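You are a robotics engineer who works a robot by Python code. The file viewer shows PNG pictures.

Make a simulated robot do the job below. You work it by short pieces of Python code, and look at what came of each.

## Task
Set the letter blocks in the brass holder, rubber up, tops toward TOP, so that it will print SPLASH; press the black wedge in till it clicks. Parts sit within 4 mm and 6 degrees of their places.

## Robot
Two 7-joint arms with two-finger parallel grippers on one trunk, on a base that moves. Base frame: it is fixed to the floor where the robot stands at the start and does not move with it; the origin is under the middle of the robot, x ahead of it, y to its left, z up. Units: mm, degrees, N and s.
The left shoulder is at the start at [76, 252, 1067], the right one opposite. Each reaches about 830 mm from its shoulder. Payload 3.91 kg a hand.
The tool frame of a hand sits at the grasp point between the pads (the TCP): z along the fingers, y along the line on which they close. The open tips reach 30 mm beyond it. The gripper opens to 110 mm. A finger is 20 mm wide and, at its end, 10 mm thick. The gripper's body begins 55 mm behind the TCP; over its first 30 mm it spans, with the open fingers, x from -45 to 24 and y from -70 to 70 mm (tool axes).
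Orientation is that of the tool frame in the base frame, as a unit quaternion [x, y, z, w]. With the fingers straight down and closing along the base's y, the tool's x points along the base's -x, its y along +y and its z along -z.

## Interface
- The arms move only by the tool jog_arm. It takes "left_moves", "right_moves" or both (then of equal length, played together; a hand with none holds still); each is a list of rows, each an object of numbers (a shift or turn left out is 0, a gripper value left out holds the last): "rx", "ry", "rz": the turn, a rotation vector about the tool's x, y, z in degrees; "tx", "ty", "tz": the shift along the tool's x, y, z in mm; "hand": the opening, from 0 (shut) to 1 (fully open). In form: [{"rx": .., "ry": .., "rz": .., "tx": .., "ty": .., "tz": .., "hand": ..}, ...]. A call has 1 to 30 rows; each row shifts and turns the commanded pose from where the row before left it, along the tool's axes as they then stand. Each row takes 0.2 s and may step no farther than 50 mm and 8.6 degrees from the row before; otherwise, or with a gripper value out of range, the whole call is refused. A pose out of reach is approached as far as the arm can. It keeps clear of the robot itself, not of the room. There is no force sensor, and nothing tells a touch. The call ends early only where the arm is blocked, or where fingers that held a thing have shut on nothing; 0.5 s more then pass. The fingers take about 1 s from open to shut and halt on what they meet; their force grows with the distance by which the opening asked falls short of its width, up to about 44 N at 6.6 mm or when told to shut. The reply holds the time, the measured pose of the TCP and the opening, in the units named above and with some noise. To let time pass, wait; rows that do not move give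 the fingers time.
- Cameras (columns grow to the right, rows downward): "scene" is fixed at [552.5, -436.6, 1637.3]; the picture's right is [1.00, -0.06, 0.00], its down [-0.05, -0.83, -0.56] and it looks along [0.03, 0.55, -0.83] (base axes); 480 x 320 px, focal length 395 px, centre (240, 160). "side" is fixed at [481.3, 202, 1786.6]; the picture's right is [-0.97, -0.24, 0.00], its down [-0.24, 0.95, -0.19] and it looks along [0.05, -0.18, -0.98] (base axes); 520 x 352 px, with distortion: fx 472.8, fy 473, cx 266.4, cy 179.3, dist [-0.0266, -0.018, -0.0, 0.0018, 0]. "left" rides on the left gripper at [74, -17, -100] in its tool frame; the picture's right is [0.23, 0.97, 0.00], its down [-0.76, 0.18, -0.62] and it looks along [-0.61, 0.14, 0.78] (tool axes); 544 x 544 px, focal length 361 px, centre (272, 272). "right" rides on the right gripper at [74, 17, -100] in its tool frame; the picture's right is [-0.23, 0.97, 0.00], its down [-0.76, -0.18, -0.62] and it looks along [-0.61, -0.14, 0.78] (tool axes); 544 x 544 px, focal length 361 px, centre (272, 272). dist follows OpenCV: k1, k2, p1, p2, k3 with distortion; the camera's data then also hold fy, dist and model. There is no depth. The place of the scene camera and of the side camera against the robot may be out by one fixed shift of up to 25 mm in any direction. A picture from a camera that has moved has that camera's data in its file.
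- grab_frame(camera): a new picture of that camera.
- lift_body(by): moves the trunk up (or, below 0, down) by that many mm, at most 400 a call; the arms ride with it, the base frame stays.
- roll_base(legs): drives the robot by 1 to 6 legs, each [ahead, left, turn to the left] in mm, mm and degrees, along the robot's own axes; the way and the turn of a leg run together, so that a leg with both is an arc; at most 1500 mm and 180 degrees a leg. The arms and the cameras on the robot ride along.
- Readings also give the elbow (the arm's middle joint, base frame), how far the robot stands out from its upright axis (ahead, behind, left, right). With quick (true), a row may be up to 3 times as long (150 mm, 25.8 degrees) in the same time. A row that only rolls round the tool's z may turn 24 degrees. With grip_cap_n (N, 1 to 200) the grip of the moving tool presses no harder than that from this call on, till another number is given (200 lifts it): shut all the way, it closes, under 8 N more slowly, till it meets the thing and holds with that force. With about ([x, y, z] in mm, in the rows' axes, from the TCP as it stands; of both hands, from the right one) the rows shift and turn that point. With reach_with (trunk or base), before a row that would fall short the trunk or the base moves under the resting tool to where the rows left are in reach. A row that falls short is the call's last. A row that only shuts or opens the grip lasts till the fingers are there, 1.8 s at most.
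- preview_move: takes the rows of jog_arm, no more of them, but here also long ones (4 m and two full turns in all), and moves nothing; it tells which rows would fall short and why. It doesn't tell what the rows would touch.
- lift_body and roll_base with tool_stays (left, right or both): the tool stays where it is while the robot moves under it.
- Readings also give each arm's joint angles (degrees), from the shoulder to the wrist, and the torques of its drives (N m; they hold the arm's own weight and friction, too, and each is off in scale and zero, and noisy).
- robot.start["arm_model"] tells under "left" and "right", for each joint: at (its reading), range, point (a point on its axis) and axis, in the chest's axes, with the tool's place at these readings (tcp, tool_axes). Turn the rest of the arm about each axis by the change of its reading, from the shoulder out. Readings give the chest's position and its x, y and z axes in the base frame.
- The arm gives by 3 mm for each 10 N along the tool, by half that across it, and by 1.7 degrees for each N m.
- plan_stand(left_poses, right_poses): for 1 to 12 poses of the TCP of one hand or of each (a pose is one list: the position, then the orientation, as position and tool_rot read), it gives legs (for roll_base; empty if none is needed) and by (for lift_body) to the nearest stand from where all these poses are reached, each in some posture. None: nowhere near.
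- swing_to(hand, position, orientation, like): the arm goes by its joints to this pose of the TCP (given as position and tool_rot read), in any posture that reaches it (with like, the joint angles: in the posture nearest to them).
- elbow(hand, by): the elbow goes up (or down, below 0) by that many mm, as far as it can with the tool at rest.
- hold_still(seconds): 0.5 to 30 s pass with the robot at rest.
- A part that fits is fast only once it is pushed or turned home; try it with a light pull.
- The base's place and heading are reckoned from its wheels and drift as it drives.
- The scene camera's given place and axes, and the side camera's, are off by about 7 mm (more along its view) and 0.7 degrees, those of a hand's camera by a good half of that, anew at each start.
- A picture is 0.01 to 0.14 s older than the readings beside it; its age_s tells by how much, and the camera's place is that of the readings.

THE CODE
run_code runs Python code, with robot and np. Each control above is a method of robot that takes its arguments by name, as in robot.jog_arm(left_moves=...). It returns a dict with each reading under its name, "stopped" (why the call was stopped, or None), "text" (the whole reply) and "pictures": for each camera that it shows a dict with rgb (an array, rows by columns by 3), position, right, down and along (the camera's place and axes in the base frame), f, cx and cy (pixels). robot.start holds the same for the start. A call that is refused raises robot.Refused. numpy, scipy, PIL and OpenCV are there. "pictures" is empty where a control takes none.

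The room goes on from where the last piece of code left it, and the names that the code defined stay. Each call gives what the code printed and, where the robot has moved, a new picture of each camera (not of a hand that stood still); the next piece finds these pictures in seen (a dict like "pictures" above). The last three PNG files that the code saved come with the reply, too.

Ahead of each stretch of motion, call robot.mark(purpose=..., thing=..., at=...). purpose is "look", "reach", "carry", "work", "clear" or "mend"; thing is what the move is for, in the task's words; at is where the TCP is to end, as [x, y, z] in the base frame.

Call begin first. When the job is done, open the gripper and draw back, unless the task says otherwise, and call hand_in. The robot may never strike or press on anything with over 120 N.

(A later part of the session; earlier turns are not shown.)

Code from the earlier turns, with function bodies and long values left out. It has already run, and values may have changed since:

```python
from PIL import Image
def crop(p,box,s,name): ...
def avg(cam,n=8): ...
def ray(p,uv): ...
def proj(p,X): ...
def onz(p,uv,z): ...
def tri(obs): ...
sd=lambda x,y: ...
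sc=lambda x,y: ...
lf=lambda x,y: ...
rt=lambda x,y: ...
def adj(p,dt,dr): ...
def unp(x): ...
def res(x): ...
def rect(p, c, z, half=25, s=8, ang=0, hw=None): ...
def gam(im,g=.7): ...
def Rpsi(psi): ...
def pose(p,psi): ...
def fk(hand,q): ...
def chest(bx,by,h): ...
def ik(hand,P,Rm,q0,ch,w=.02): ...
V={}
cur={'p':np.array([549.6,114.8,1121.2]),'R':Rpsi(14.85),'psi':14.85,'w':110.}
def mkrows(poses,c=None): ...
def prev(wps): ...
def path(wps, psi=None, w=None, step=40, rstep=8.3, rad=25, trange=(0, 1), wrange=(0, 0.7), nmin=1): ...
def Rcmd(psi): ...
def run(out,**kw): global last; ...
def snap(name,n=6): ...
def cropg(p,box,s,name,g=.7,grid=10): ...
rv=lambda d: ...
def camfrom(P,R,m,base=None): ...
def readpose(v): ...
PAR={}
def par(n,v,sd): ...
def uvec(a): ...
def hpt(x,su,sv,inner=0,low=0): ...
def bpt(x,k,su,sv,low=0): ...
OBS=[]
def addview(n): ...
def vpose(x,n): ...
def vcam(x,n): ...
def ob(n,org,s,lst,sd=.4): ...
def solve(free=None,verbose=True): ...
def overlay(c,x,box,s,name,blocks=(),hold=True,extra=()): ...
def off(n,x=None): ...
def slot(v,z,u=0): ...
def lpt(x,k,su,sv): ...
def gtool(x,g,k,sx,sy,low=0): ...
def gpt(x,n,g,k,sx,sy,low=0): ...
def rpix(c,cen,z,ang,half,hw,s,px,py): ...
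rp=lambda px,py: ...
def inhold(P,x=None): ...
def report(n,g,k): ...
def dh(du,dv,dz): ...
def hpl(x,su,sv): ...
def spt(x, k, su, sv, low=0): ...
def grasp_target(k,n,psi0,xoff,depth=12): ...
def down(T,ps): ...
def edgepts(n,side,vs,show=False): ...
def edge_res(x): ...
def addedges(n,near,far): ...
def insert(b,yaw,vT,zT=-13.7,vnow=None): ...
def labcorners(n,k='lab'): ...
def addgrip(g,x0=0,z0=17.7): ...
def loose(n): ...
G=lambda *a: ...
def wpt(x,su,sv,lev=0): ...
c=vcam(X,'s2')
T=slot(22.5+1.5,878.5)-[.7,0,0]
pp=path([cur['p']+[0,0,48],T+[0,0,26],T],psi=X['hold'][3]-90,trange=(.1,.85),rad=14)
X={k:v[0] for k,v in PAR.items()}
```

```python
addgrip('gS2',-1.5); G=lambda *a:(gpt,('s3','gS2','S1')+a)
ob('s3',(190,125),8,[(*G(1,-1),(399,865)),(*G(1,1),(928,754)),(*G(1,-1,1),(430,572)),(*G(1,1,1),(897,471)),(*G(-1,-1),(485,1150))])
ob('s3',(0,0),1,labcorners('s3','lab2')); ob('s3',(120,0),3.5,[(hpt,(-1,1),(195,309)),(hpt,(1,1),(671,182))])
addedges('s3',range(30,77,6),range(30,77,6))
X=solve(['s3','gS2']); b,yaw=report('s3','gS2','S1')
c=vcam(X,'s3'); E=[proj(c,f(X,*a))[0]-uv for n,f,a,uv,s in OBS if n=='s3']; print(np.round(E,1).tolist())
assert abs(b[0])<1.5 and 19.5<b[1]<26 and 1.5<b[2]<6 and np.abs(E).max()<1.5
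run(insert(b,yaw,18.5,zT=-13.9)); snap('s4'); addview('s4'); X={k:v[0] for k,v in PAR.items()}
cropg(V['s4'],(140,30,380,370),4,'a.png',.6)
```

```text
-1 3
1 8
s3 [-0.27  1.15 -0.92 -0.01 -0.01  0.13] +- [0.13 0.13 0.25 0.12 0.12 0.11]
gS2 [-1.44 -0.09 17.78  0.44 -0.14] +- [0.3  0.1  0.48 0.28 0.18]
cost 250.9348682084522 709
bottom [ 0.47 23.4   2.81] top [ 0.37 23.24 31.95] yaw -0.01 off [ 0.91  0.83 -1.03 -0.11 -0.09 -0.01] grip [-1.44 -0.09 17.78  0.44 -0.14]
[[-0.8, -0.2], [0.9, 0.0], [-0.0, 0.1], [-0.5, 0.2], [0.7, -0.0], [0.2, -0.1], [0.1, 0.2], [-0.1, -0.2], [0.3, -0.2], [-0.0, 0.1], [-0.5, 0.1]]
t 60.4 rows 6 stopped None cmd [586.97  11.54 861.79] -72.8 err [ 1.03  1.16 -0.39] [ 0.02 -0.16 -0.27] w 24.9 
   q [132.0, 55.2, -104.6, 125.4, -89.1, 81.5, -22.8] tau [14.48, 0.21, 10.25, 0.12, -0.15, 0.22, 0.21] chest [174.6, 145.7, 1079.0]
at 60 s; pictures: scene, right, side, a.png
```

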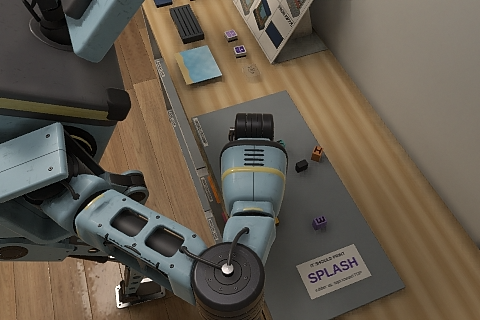

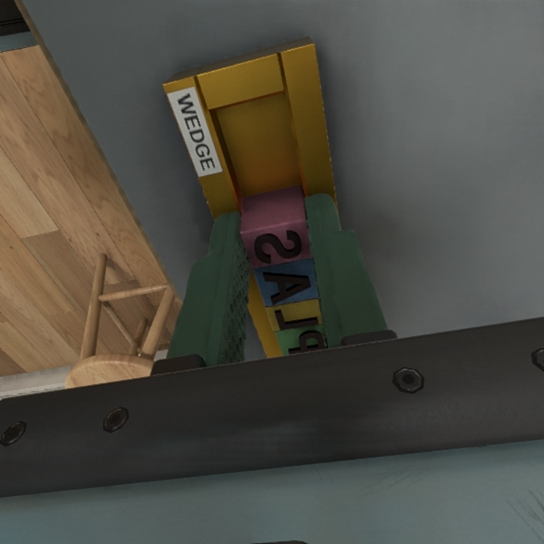

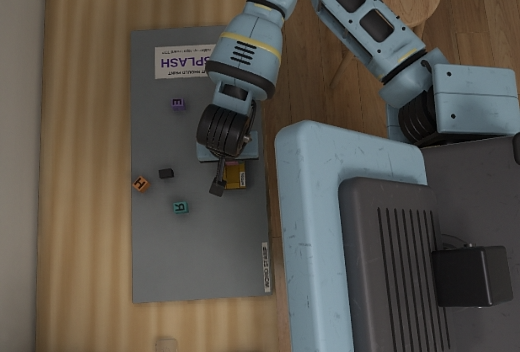

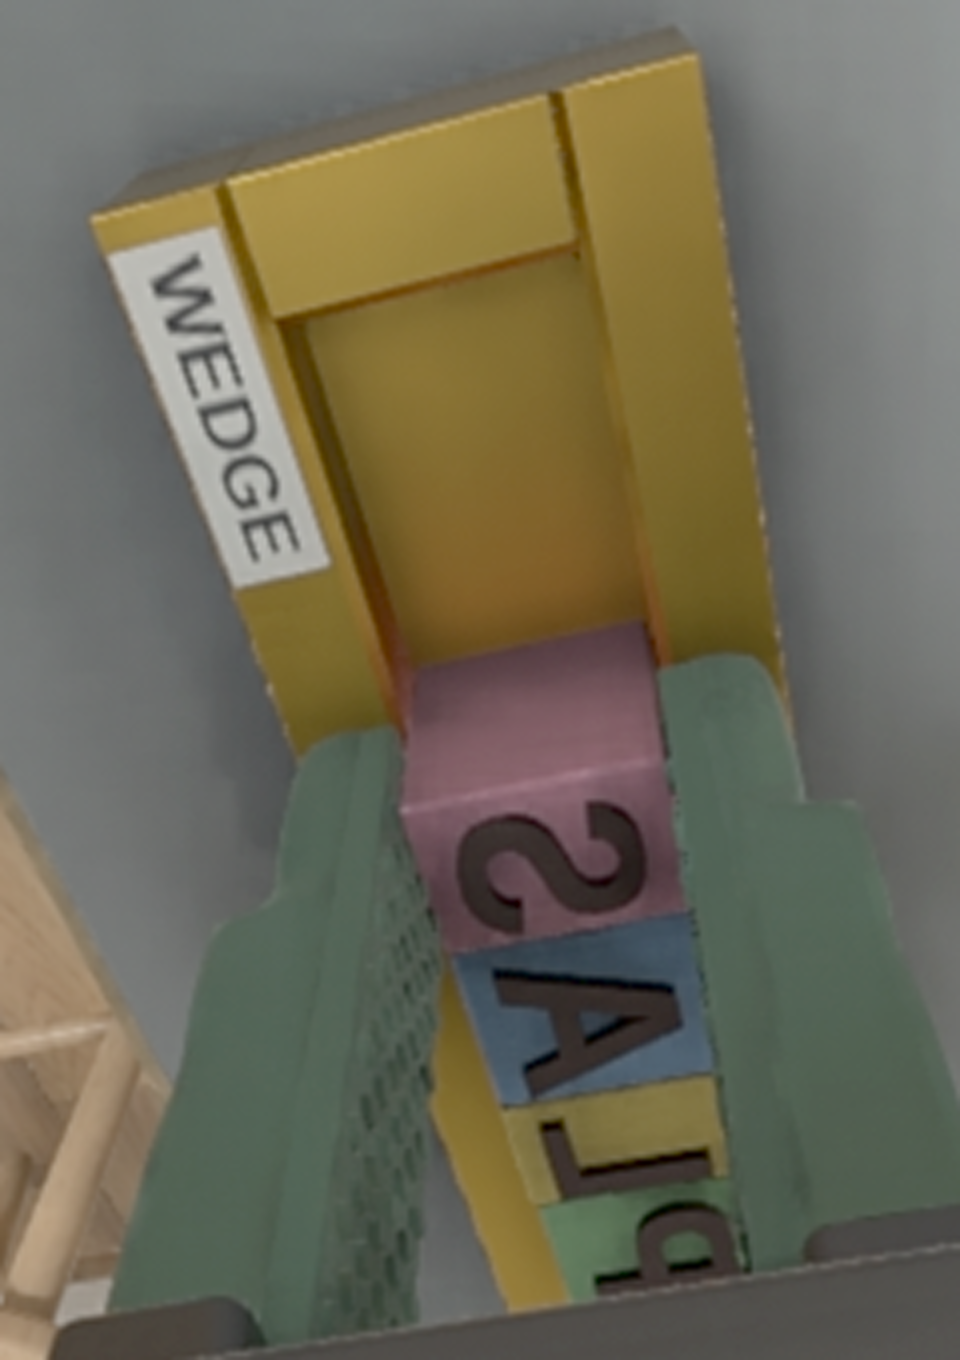

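```python
robot.mark(purpose='clear',thing='letter block S',at=list(map(float,cur['p']+[0,0,40])))
run([(cur['p'],cur['psi'],42)]); snap('s5'); addview('s5'); loose('s5'); X={k:v[0] for k,v in PAR.items()}
cropg(V['s5'],(140,30,380,370),4,'b.png',.6)
T,ps=grasp_target('H','s1',-207,-.3); T[2]=880; print(T,ps)
pp=path([cur['p']+[0,0,42],T+[0,0,20],T],psi=ps,trange=(.11,.95),rad=18)
tx=robot.preview_move(right_moves=mkrows([(p,Rcmd(q),w) for p,q,w in pp]))['text']; print(tx); assert 'every row' in tx
robot.mark(purpose='reach',thing='letter block H',at=[float(T[0]),float(T[1]),856])
run(pp); snap('k1'); addview('k1'); X={k:v[0] for k,v in PAR.items()}
overlay(vcam(X,'k1'),X,(190,125,350,285),8,'a.png',[],False)
```

```text
t 61.0 rows 1 stopped None cmd [586.97  11.54 861.79] -72.8 err [1.03 2.46 0.91] [ 0.02 -0.16 -0.27] w 42.2 
   q [132.0, 55.2, -104.6, 125.3, -89.0, 81.5, -22.9] tau [14.16, -0.42, 10.42, 0.22, -0.17, 0.26, 0.24] chest [174.6, 145.7, 1079.0]
[757.35 105.73 880.  ] -206.68392032705685
every row is in reach
t 65.2 rows 19 stopped None cmd [757.35 105.73 880.  ] -206.7 err [0.75 0.77 1.1 ] [-0.03 -0.11  0.08] w 42.2 
   q [131.9, 28.6, -106.4, 76.7, -78.6, 80.9, 87.4] tau [22.16, 0.53, 10.03, -0.67, -0.3, 0.08, 0.28] chest [175.9, 146.3, 1078.4]
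at 65 s; pictures: scene, right, side, b.png, a.png
```

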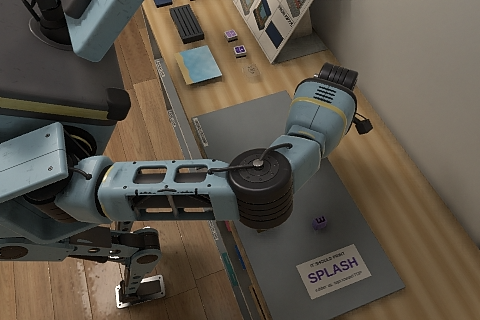

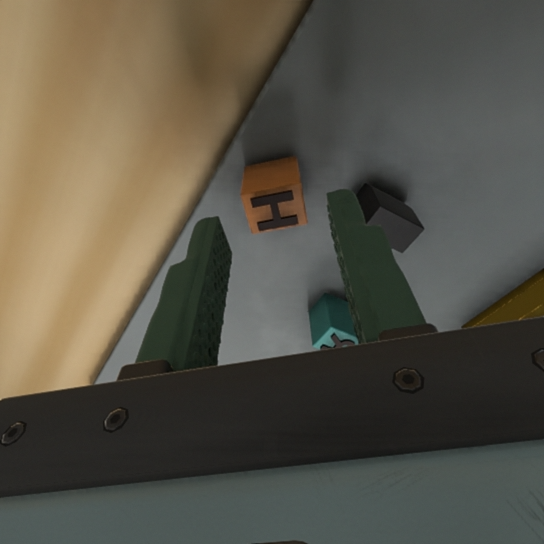

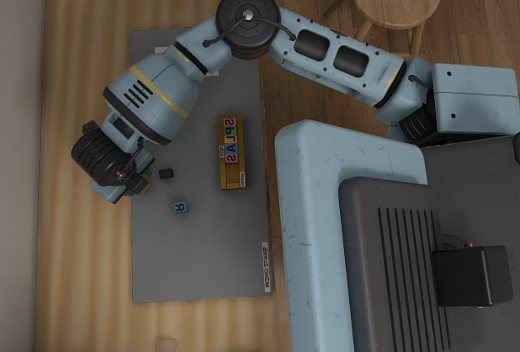

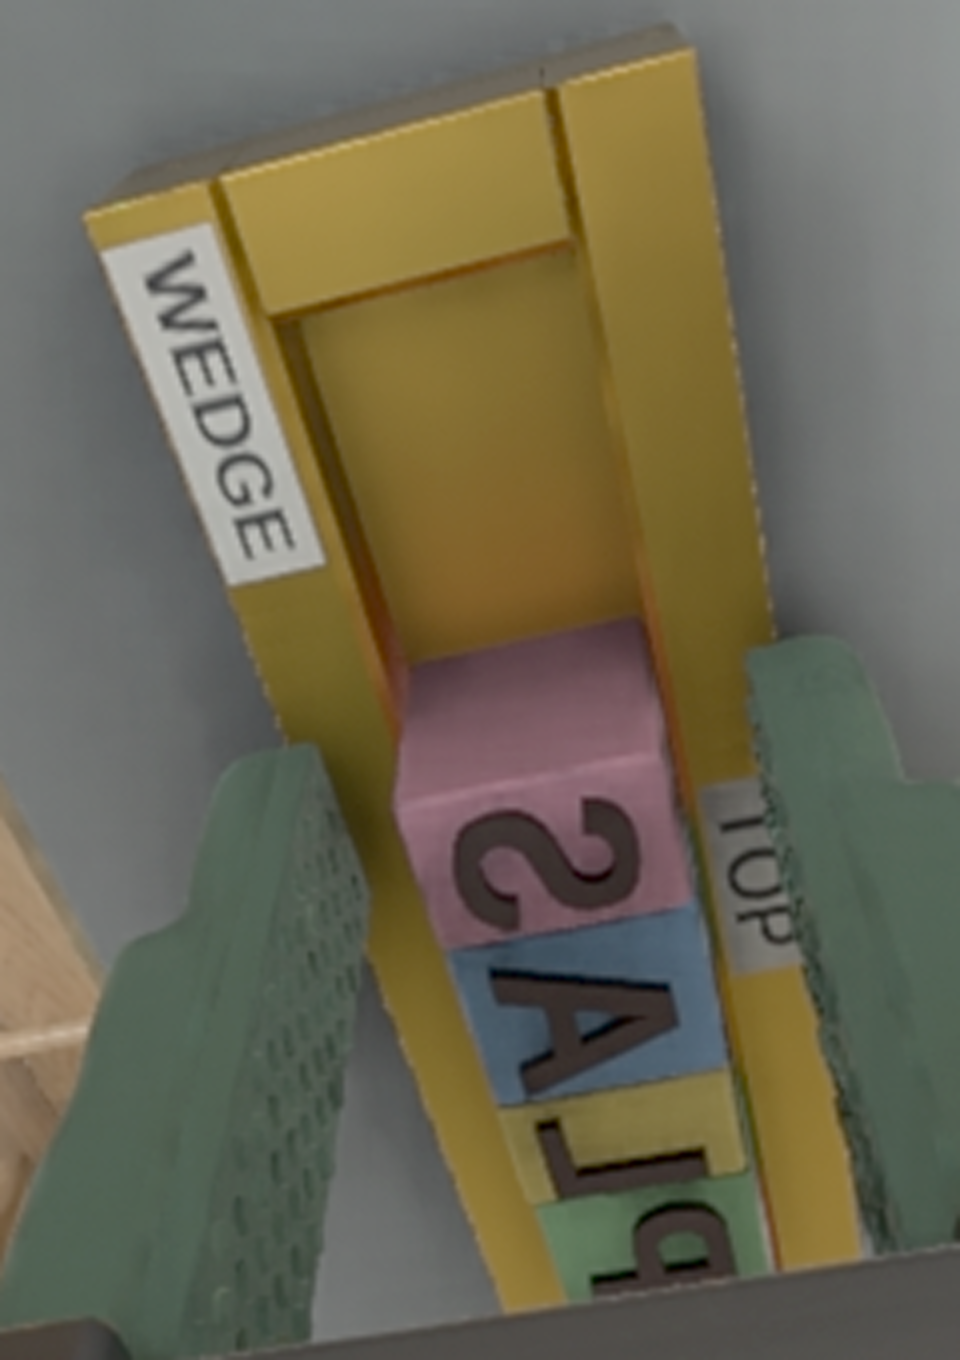

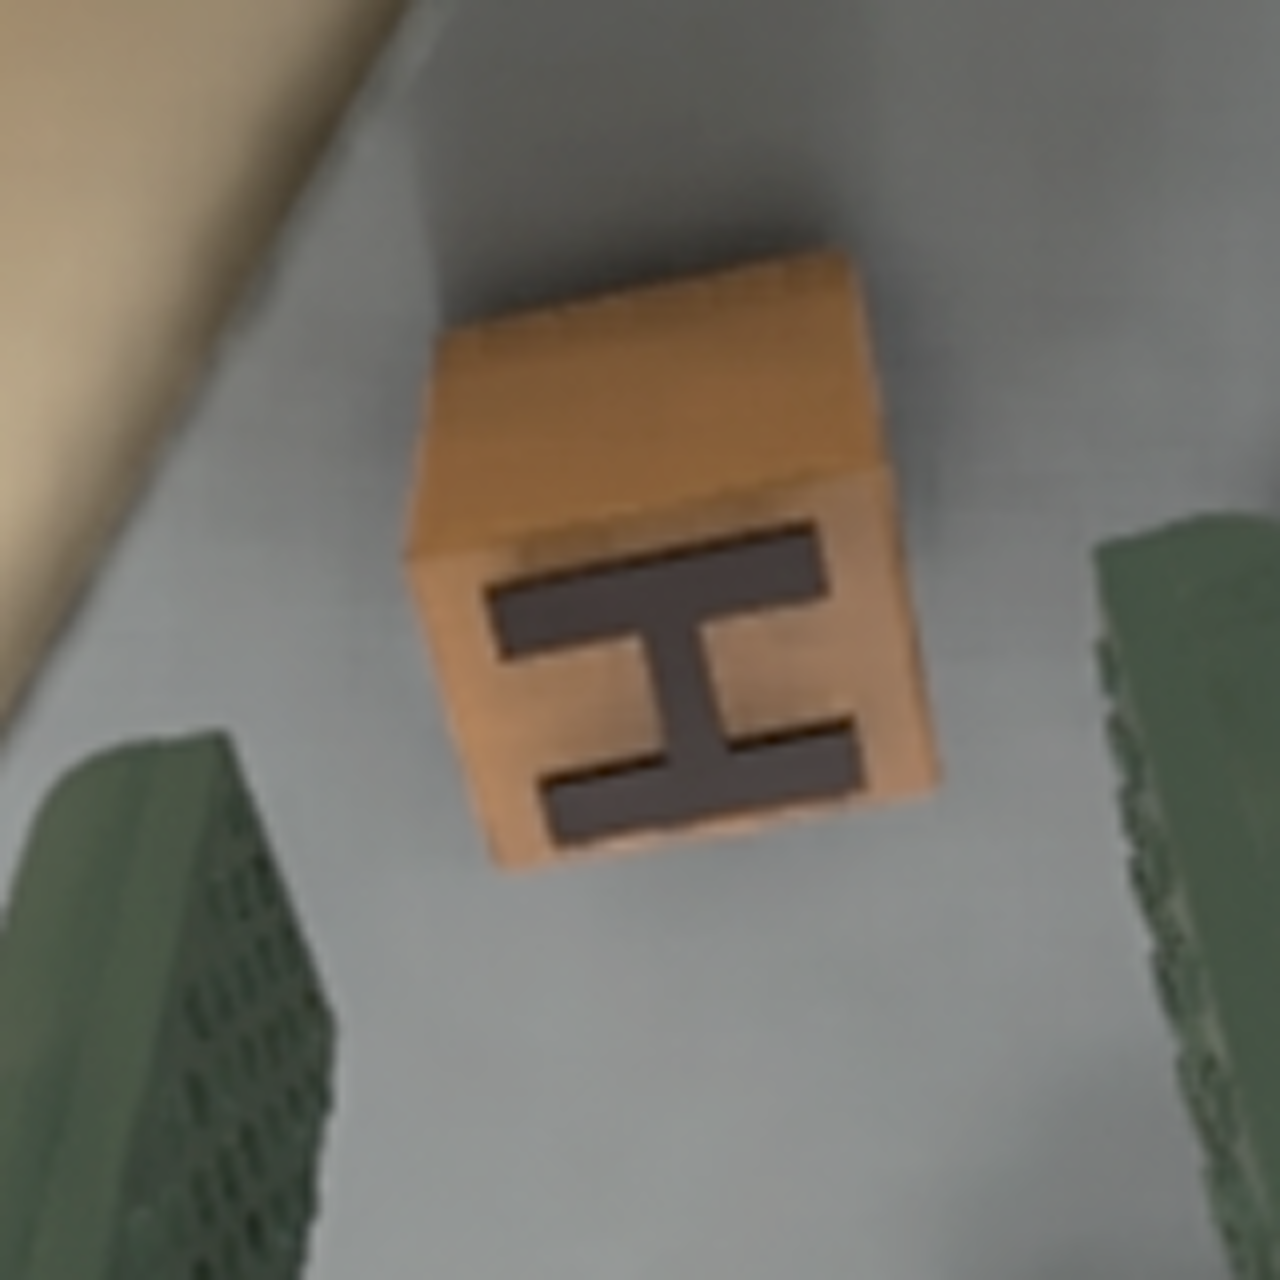

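```python
par('iS3',[0,18.6,0,8.85],np.array([1,2,1,.1]))
ob('s5',(0,0),1,labcorners('s5','lab2')); addedges('s5',list(range(-30,-10,6))+[30,36,42],range(36,77,6))
ob('s5',(140,30),4,[(hpt,(-1,1),(81,213)),(hpt,(1,1),(695,45)),(spt,('iS3',-1,1),(393,807)),(spt,('iS3',1,1),(662,750)),(spt,('iS3',1,-1),(692,904)),(spt,('iS3',-1,-1),(444,952)),(spt,('iS3',-1,1,1),(411,667)),(spt,('iS3',1,1,1),(641,616)),(lpt,('lab',-1,1),(699,789))])
ob('k1',(190,125),8,[(bpt,('H',1,-1),(403,562)),(bpt,('H',-1,-1),(887,460)),(bpt,('H',-1,1),(943,789)),(bpt,('H',1,1),(498,876)),(bpt,('H',1,-1,1),(437,332)),(bpt,('H',-1,-1,1),(849,242))])
X=solve(['s5','iS3','k1','H'])
T,ps=grasp_target('H','k1',-207,-.3); print(T,ps)
run(down(T,ps)); snap('k2'); addview('k2'); X={k:v[0] for k,v in PAR.items()}
overlay(vcam(X,'k2'),X,(190,140,470,320),4.5,'a.png',['H'],False,extra=[[wpt(X,*a) for a in [(-1,-1),(1,-1),(1,1),(-1,1)]]])
```

```text
-1 7
1 7
s5 [ 0.22 -0.32 -0.44  0.03 -0.02  0.06] +- [0.08 0.1  0.18 0.11 0.11 0.07]
iS3 [-0.12 18.43  0.16  8.81] +- [0.09 0.12 0.29 0.07]
k1 [-0.86 -0.91 -0.24  0.02  0.08  0.02] +- [0.28 0.26 0.42 0.1  0.11 0.1 ]
H [757.78 105.82  62.84  10.31] +- [0.17 0.19 0.31 0.09]
cost 269.0592035470093 770
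[757.81 105.97 854.62] -207.20762423374504
t 66.4 rows 3 stopped None cmd [757.81 105.97 854.62] -207.2 err [-0.21  1.73  1.18] [0.03 0.11 0.02] w 42.2 
   q [129.6, 28.3, -107.1, 76.4, -80.0, 78.7, 88.1] tau [21.17, 0.27, 10.4, -0.99, -0.13, 0.23, 0.18] chest [175.7, 146.3, 1078.4]
at 66 s; pictures: scene, right, side, a.png
```

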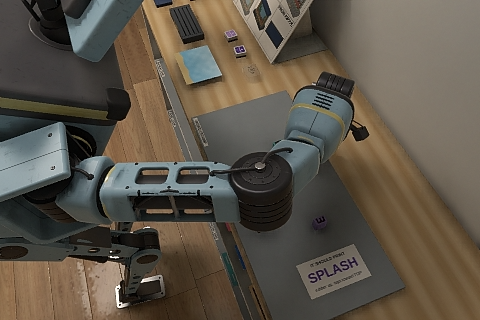

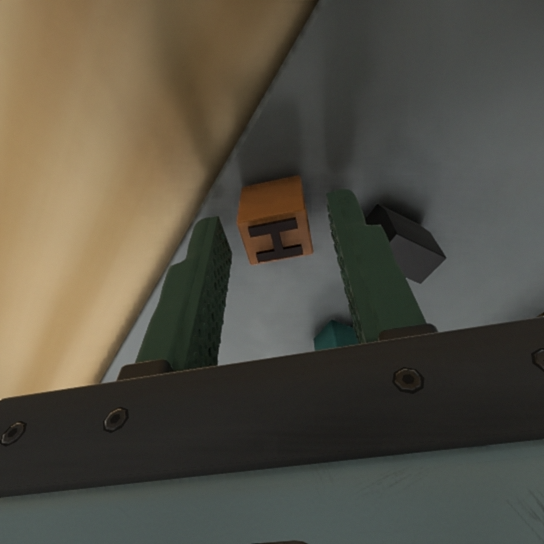

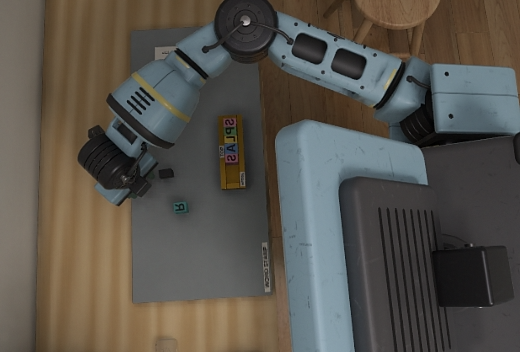

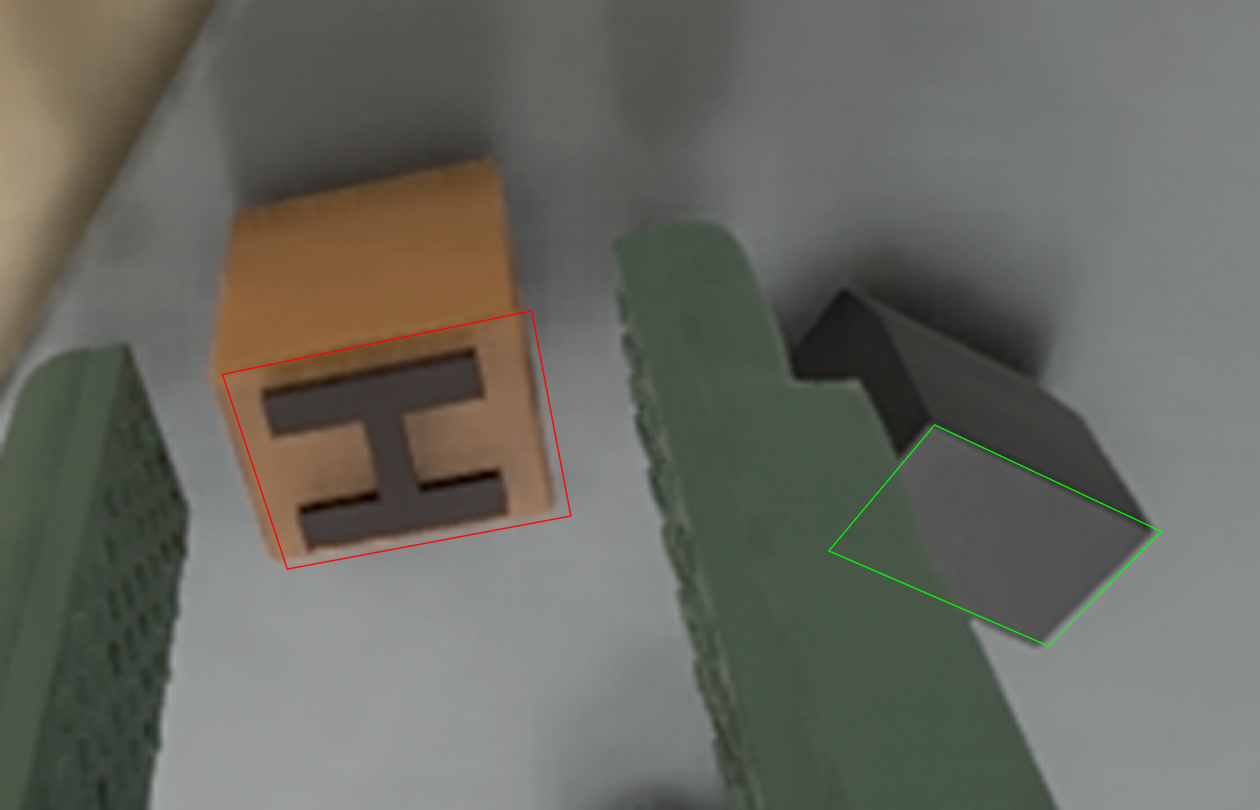

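```python
run([(cur['p'],cur['psi'],0)],grip_cap_n=22)
T=slot(42.5,879)-[.7,.6,0]
pp=path([cur['p']+[0,0,55],T+[0,0,28],T],psi=X['hold'][3]-90,trange=(.13,.9),rad=14)
robot.mark(purpose='carry',thing='letter block H',at=list(map(float,slot(38.6,861))))
run(pp); snap('k3'); addview('k3'); loose('k3'); X={k:v[0] for k,v in PAR.items()}
cropg(V['k3'],(190,125,350,285),8,'a.png',.6)
cropg(V['k3'],(160,80,380,370),4.5,'b.png',.6)
```

```text
t 67.3 rows 1 stopped None cmd [757.81 105.97 854.62] -207.2 err [0.79 0.43 1.98] [0.03 0.11 0.02] w 25.3 
   q [129.6, 28.3, -107.0, 76.3, -80.0, 78.7, 88.0] tau [21.29, 0.29, 10.4, -1.32, -0.06, 0.31, 0.26] chest [175.8, 146.3, 1078.4]
t 71.6 rows 19 stopped None cmd [580.51  33.43 879.  ] -72.8 err [0.49 0.87 0.5 ] [ 0.    0.   -0.03] w 24.9 
   q [133.1, 51.6, -102.5, 125.2, -86.5, 83.0, -19.8] tau [15.5, 0.04, 10.61, -0.26, 0.03, 0.24, 0.35] chest [177.0, 145.8, 1078.2]
at 72 s; pictures: scene, right, side, a.png, b.png
```

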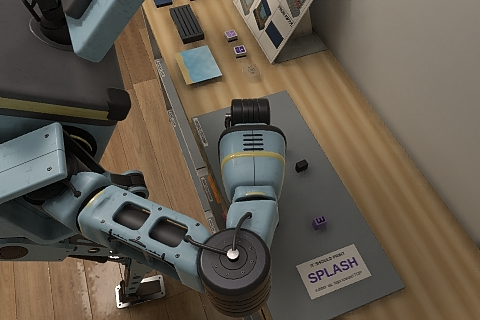

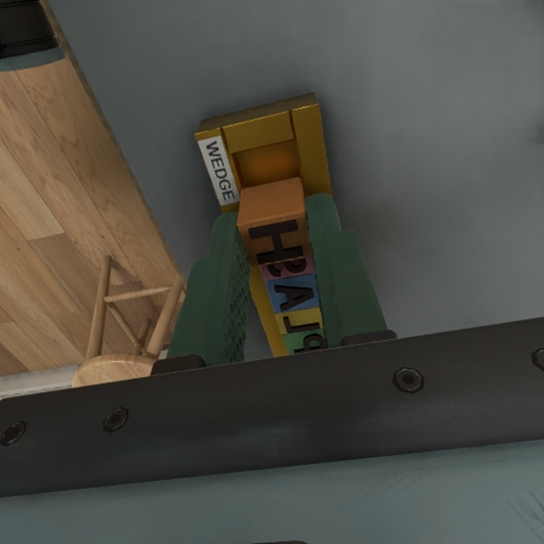

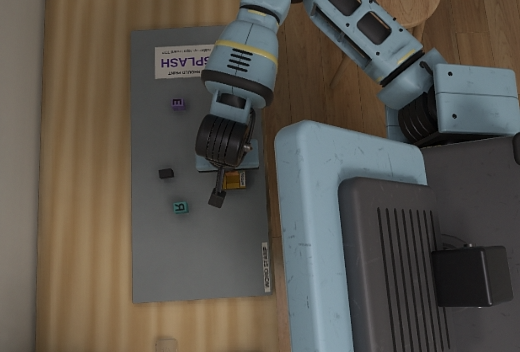

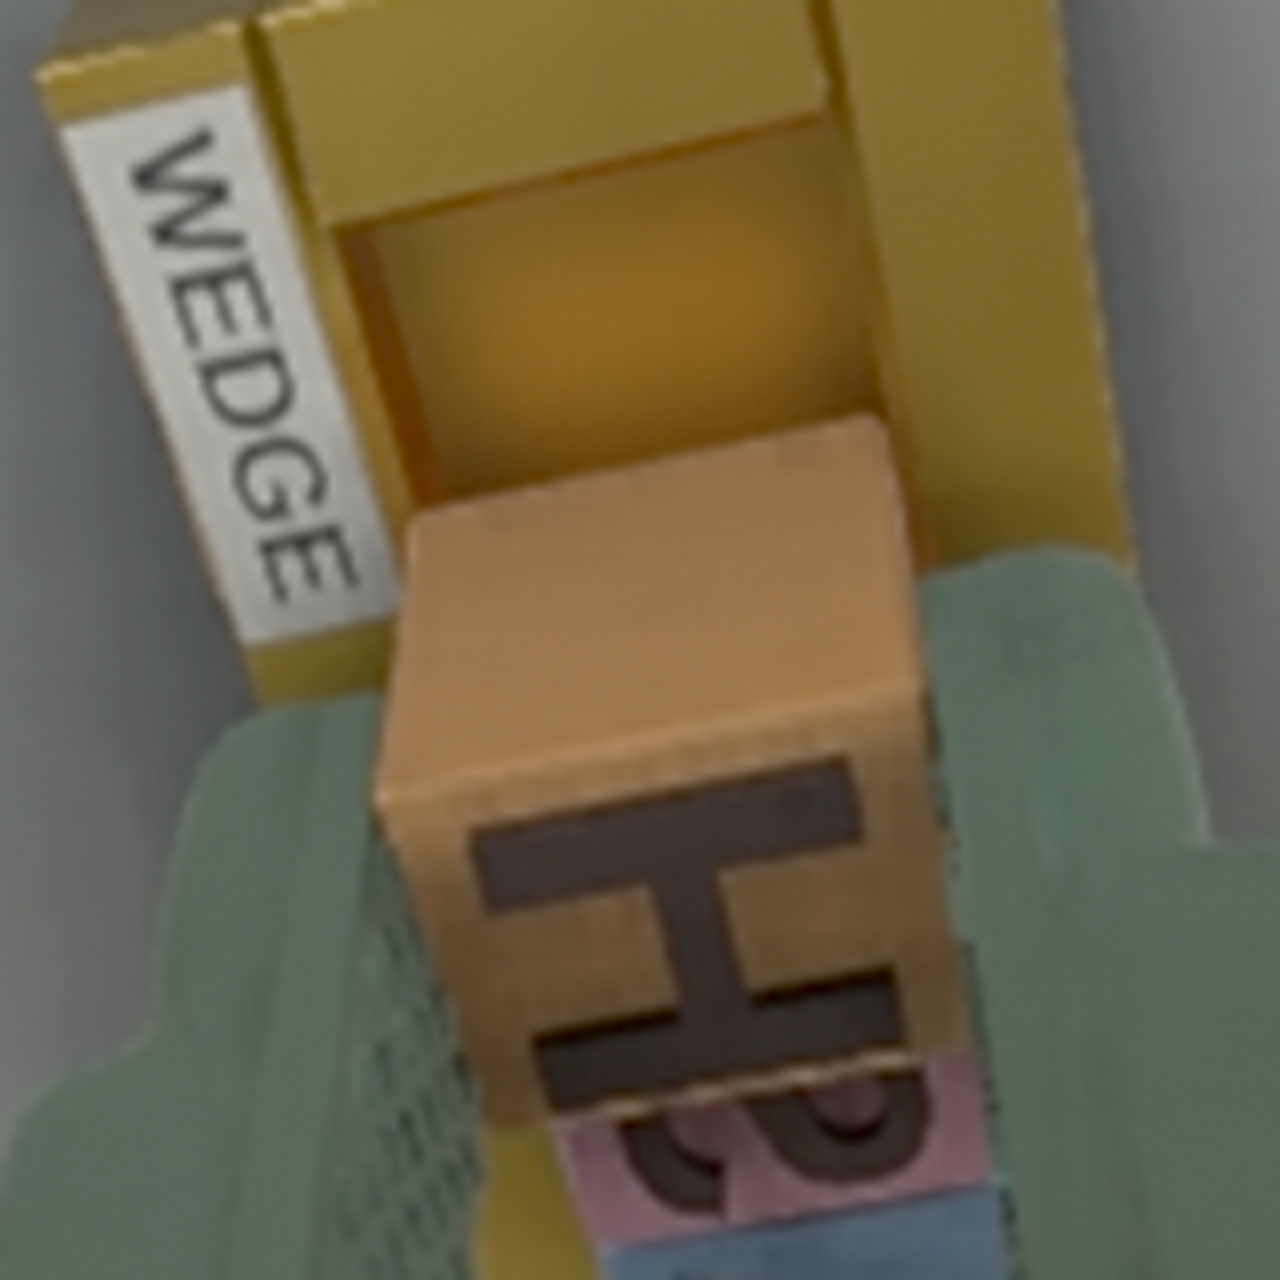

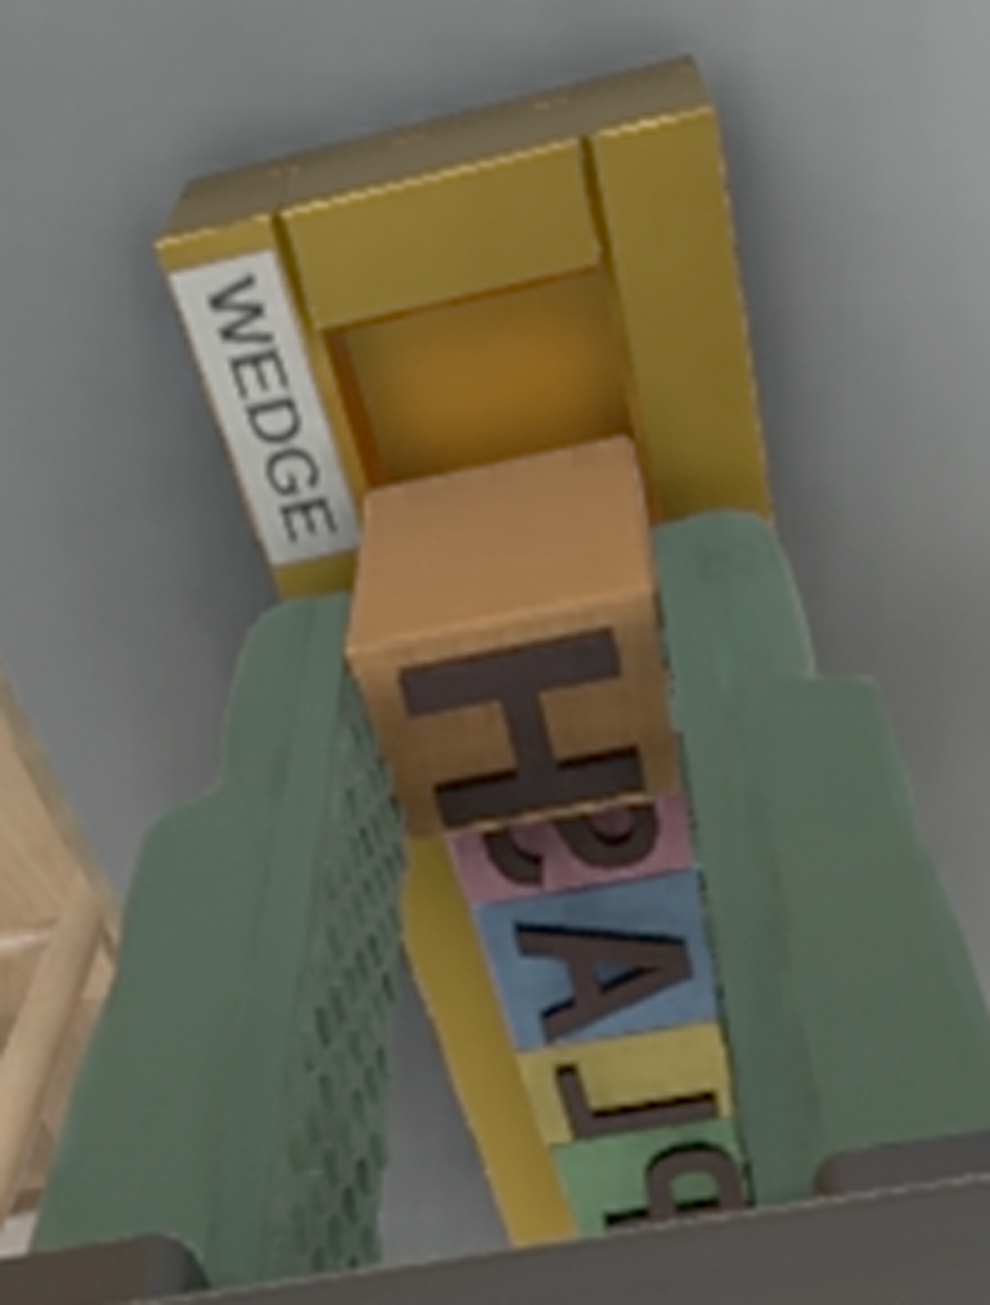

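```python
addgrip('gH',0); G=lambda *a:(gpt,('k3','gH','H')+a)
ob('k3',(190,125),8,[(*G(1,-1),(372,800)),(*G(1,1),(921,683)),(*G(1,-1,1),(410,515)),(*G(1,1,1),(879,407)),(*G(-1,-1),(482,1136)),
(lpt,('lab2',-1,1),(61,128)),(lpt,('lab2',1,1),(244,83)),(lpt,('lab2',-1,-1),(246,647))])
ob('k3',(160,80),4.5,[(hpt,(-1,1),(152,243)),(hpt,(1,1),(713,105)),(hpt,(-1,1,0,1),(187,182)),(hpt,(1,1,0,1),(692,54)),(spt,('iS3',-1,-1),(472,906))])
addedges('k3',[-35,-28,-21,-14,-7,0,7],range(49,77,4))
X=solve(['k3','gH']); b,yaw=report('k3','gH','H')
c=vcam(X,'k3'); E=[proj(c,f(X,*a))[0]-uv for n,f,a,uv,s in OBS if n=='k3']; print(np.round(E,1).tolist())
assert abs(b[0])<1.5 and 39.5<b[1]<46 and 1.5<b[2]<6.5 and np.abs(E).max()<1.5
run(insert(b,yaw,38.6,zT=-13.9)); snap('k4'); addview('k4'); X={k:v[0] for k,v in PAR.items()}
cropg(V['k4'],(160,80,380,370),4.5,'a.png',.6)
```

```text
-1 6
1 7
k3 [ 0.43  0.57  0.07  0.06 -0.01  0.04] +- [0.12 0.14 0.23 0.12 0.11 0.07]
gH [ 0.6  -0.11 17.96  0.43  0.  ] +- [0.27 0.09 0.47 0.27 0.16]
cost 285.4707285925898 800
bottom [ 0.28 43.08  4.58] top [ 0.26 42.85 33.72] yaw 0.03 off [ 1.12  0.47  0.42  0.03 -0.03  0.03] grip [ 0.6  -0.11 17.96  0.43  0.  ]
[[-0.2, -0.4], [-0.1, 0.0], [-0.0, -0.4], [-0.1, 0.3], [0.8, 0.6], [0.2, 0.1], [-0.2, 0.2], [0.2, -0.1], [0.3, 0.0], [0.1, 0.1], [-0.2, -0.4], [-0.0, -0.2], [-0.5, 0.3]]
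t 73.1 rows 6 stopped None cmd [581.57  29.07 860.52] -72.9 err [0.63 1.33 1.48] [ 0.09 -0.07 -0.06] w 24.9 
   q [130.9, 52.3, -103.5, 125.4, -89.3, 81.5, -20.0] tau [13.02, 1.01, 8.53, -0.02, 0.09, 0.88, 0.23] chest [176.8, 146.0, 1078.2]
at 73 s; pictures: scene, right, side, a.png
```

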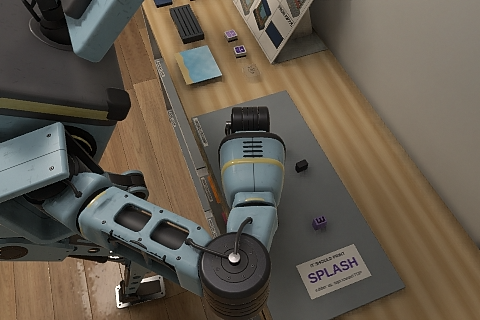

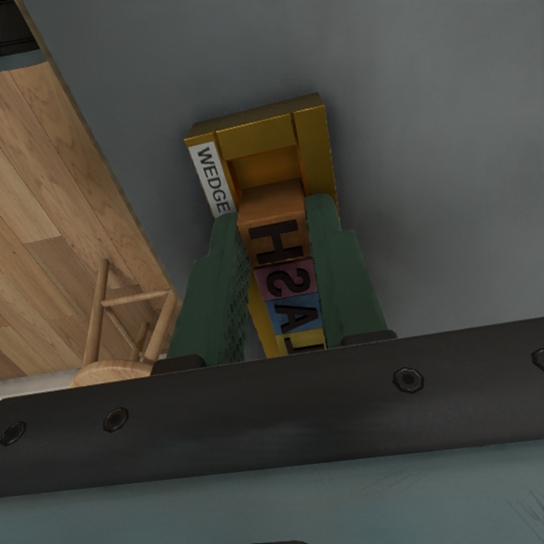

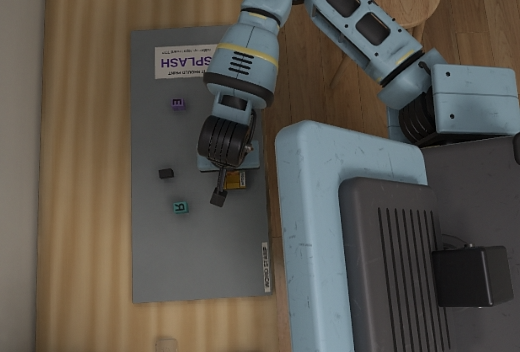

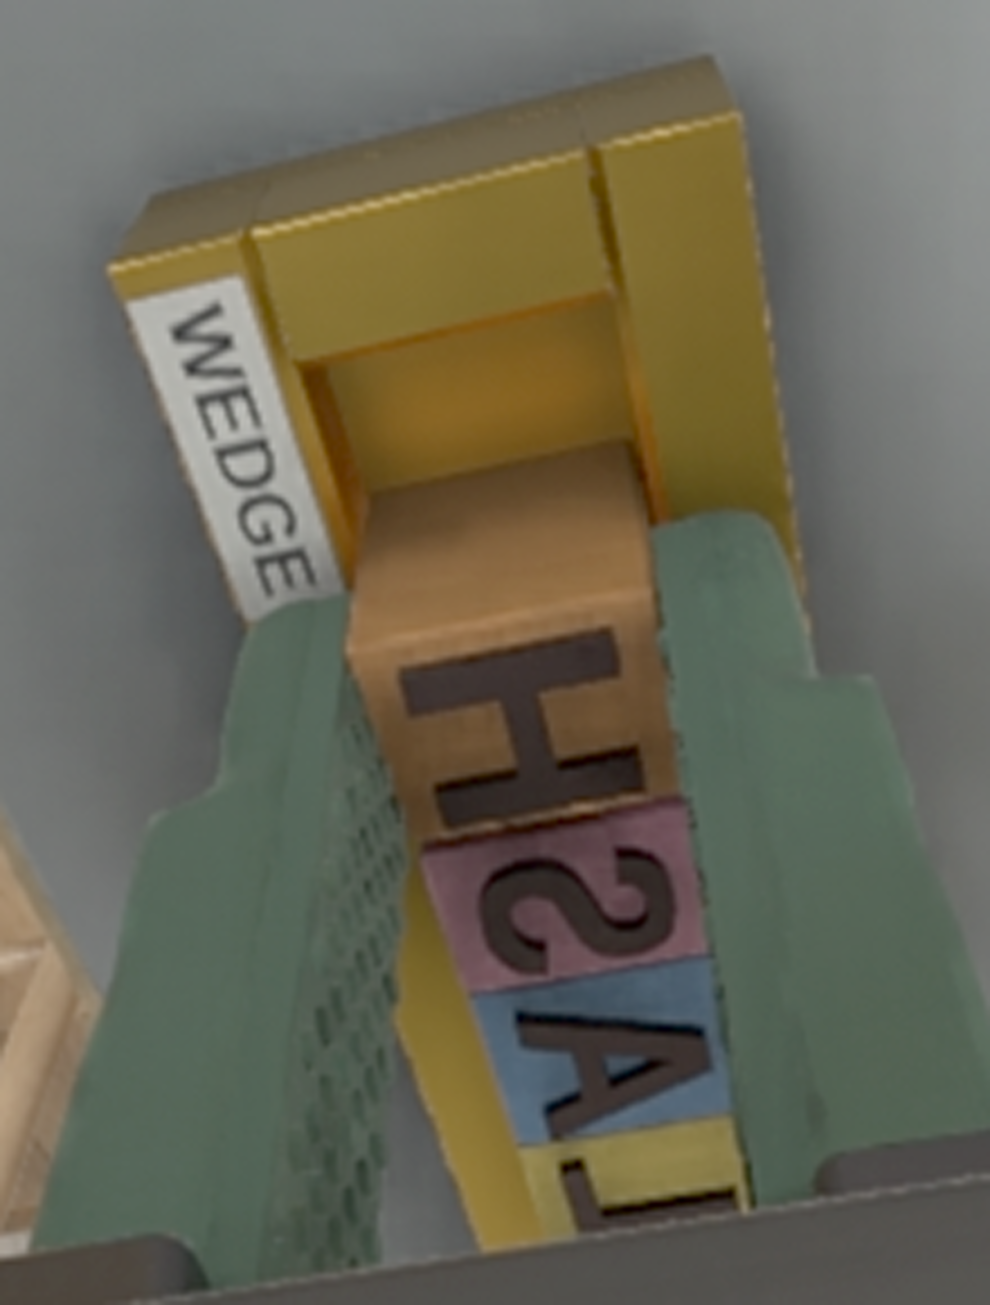

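```python
robot.mark(purpose='clear',thing='letter block H',at=list(map(float,cur['p']+[0,0,40])))
run([(cur['p'],cur['psi'],42)]); snap('k5'); addview('k5'); loose('k5'); X={k:v[0] for k,v in PAR.items()}
cropg(V['k5'],(160,80,380,370),4.5,'b.png',.6)
T,ps=grasp_target('W','k3',-66,-2.6); T[2]=879; print(T,ps)
robot.mark(purpose='reach',thing='black wedge',at=[float(T[0]),float(T[1]),856])
run(path([cur['p']+[0,0,42],T+[0,0,20],T],psi=ps,trange=(.15,.95),rad=18)); snap('w1'); addview('w1'); X={k:v[0] for k,v in PAR.items()}
cropg(V['w1'],(190,125,350,285),8,'a.png',.5)
```

```text
t 73.7 rows 1 stopped None cmd [581.57  29.07 860.52] -72.9 err [0.93 1.23 0.88] [ 0.18 -0.14 -0.06] w 42.1 
   q [130.8, 52.4, -103.6, 125.4, -89.4, 81.4, -20.0] tau [14.69, -0.31, 10.25, 0.13, -0.07, 0.27, 0.19] chest [176.9, 145.8, 1078.2]
[712.07  74.43 879.  ] -66.67877713837552
t 75.7 rows 7 stopped None cmd [712.07  74.43 879.  ] -66.7 err [-0.27 -0.13  0.6 ] [-0.06 -0.1  -0.32] w 42.1 
   q [130.6, 38.2, -101.5, 92.8, -83.6, 83.6, -44.7] tau [20.16, 0.5, 11.82, -0.86, -0.05, 0.27, 0.32] chest [176.5, 146.8, 1075.5]
at 76 s; pictures: scene, right, side, b.png, a.png
```

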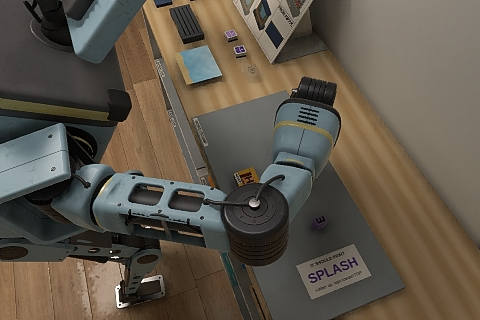

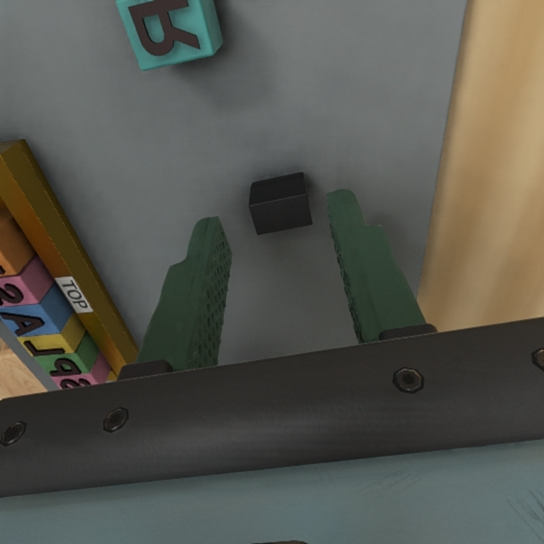

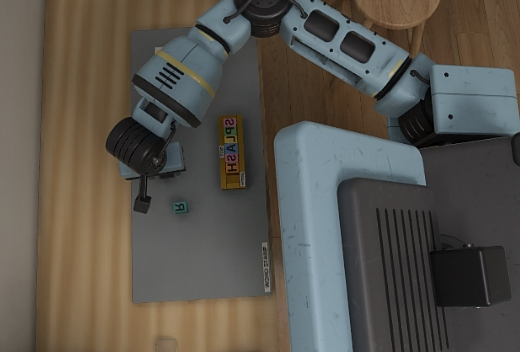

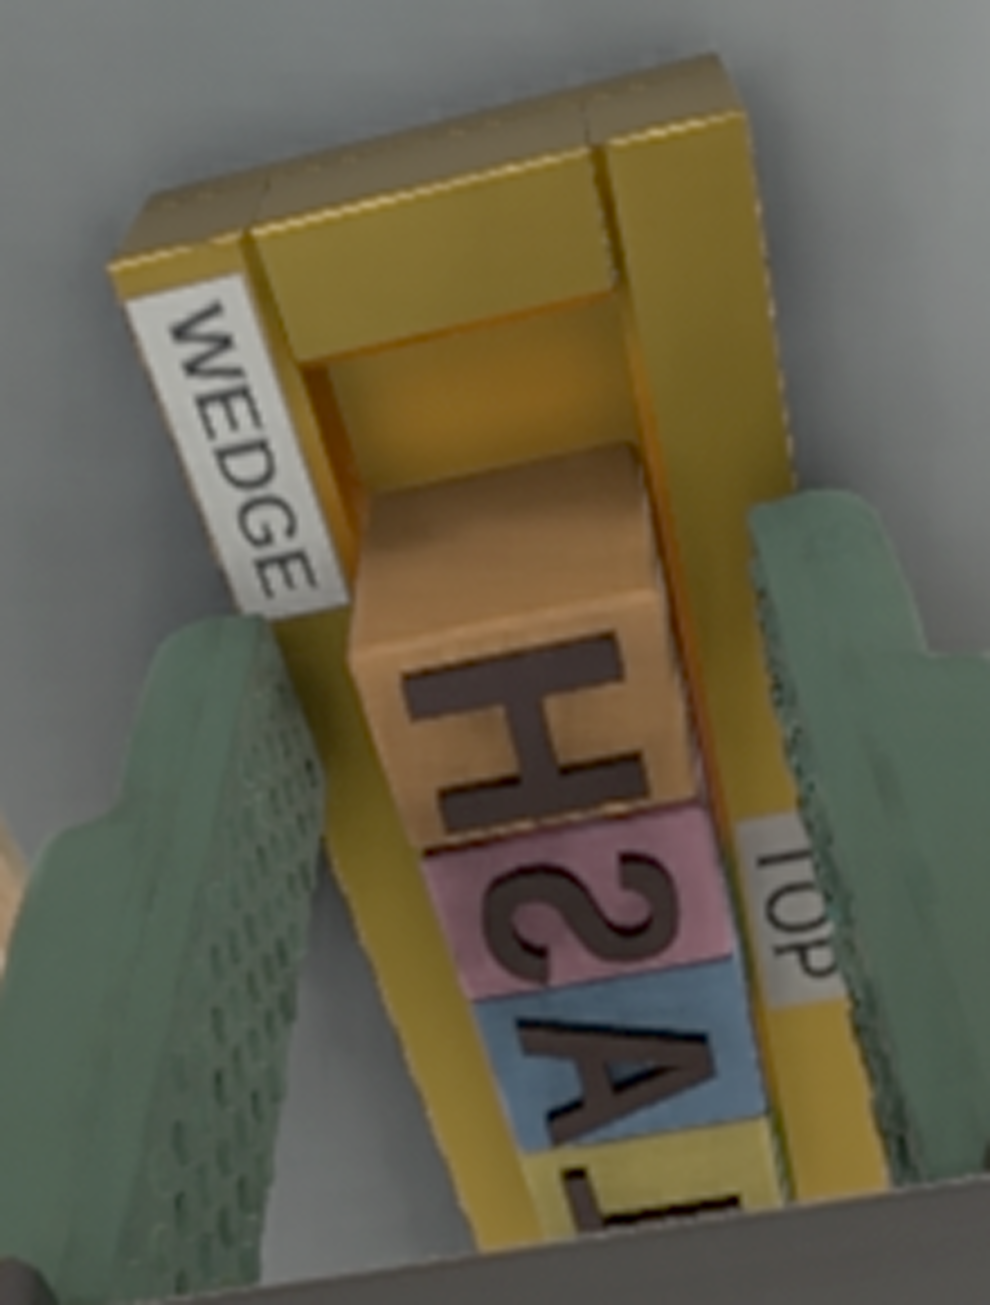

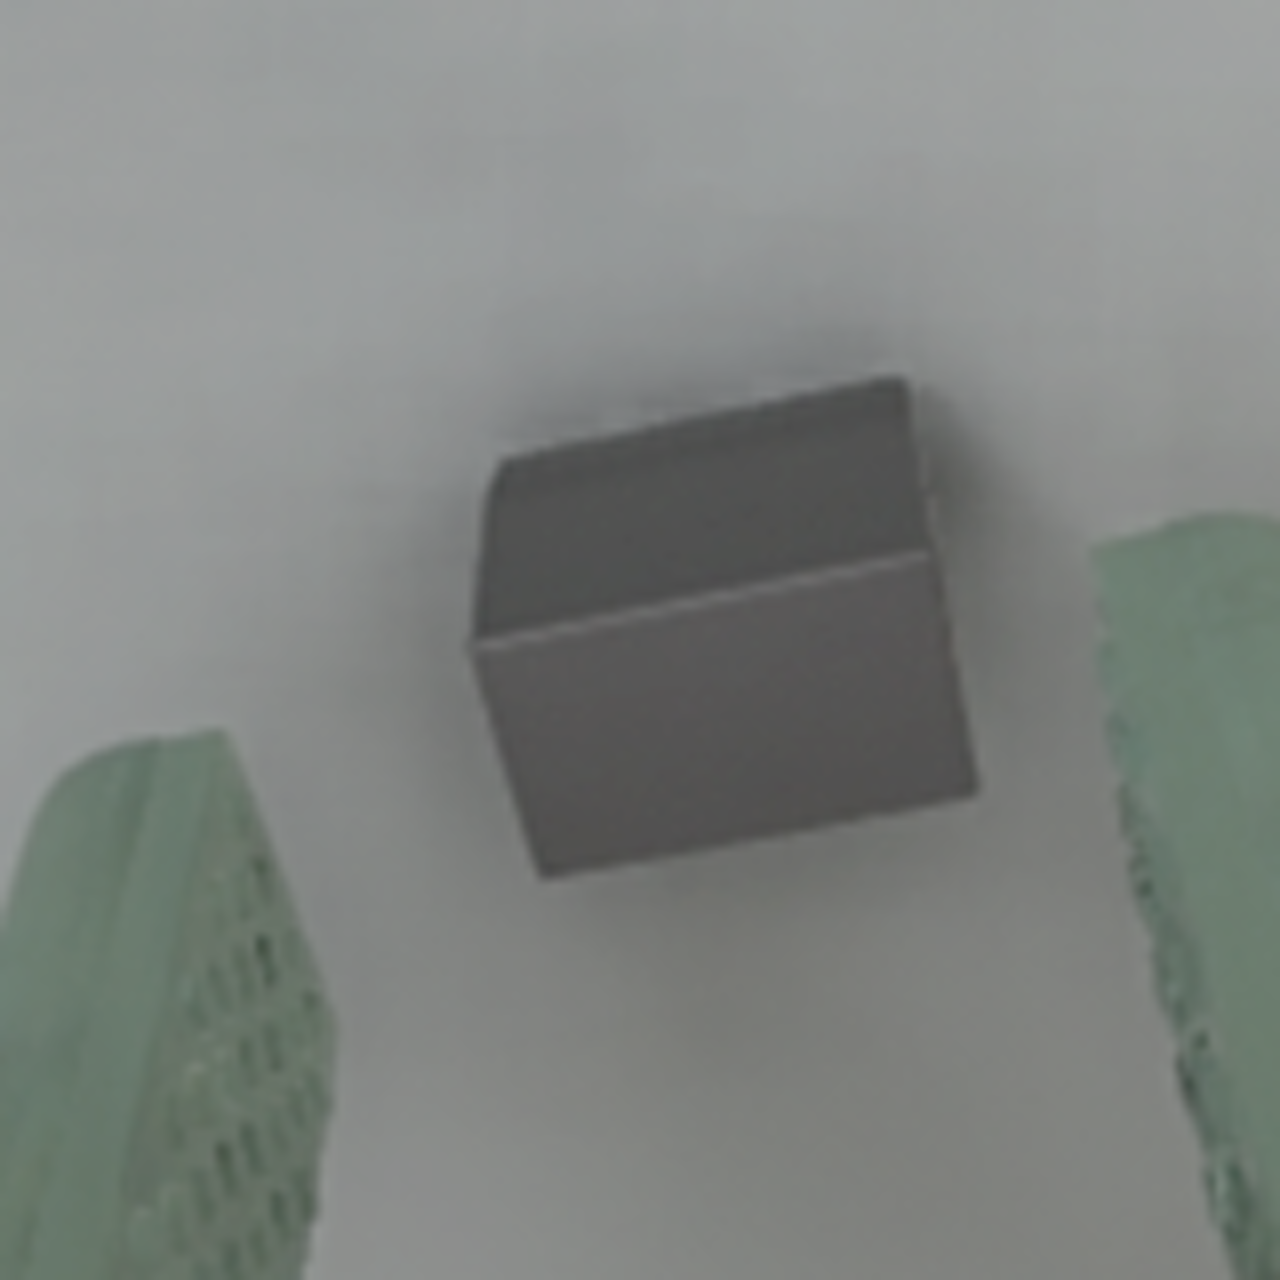

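```python
par('iH',[0,38.6,0,10.35],np.array([1,2,1,.1]))
addedges('k5',[-26,-19,-12,-5,2,9,16],range(52,77,4))
ob('k5',(160,80),4.5,[(hpt,(-1,1),(105,267)),(hpt,(1,1),(745,110)),(hpt,(-1,1,0,1),(154,193)),(hpt,(1,1,0,1),(716,51)),(lpt,('lab2',-1,1),(124,302)),(lpt,('lab2',1,1),(241,272)),(lpt,('lab2',1,-1),(348,602)),
(spt,('iH',-1,1),(346,656)),(spt,('iH',1,1),(656,591)),(spt,('iH',1,-1),(696,797)),(spt,('iH',-1,-1),(414,853)),(spt,('iH',-1,1,1),(369,498)),(spt,('iH',1,1,1),(631,439)),(lpt,('lab',-1,1),(736,821)),(lpt,('lab',-1,-1),(774,1011))])
ob('w1',(190,125),8,[(wpt,(-1,1),(465,648)),(wpt,(1,1),(933,549)),(wpt,(1,-1),(982,794)),(wpt,(-1,-1),(540,883)),(wpt,(-1,1,1),(500,458)),(wpt,(1,1,1),(906,372))])
ob('w1',(0,0),1,labcorners('w1'),sd=.5)
X=solve(verbose=False); print(X['m'],X['hold'],X['W'],X['Wd'],X['iH'],X['iS3'],X['blk'],off('w1'))
```

```text
-1 7
1 7
cost 342.699504859597 1202
[ 0.95 -1.67  3.14 -0.12  0.09  0.01] [593.83  -6.61 827.89  17.16  78.69  25.27  67.03  13.58  19.39  13.62] [714.29  72.29  23.18   7.59] [12.71 27.02  5.8   8.26] [-0.51 38.6   0.28 10.36] [-0.09 18.45  0.26  8.82] [837.63  12.79  29.12] [-0.32  0.08 -0.49 -0.12  0.04 -0.23]
at 76 s; pictures: none, as the robot has not moved
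```

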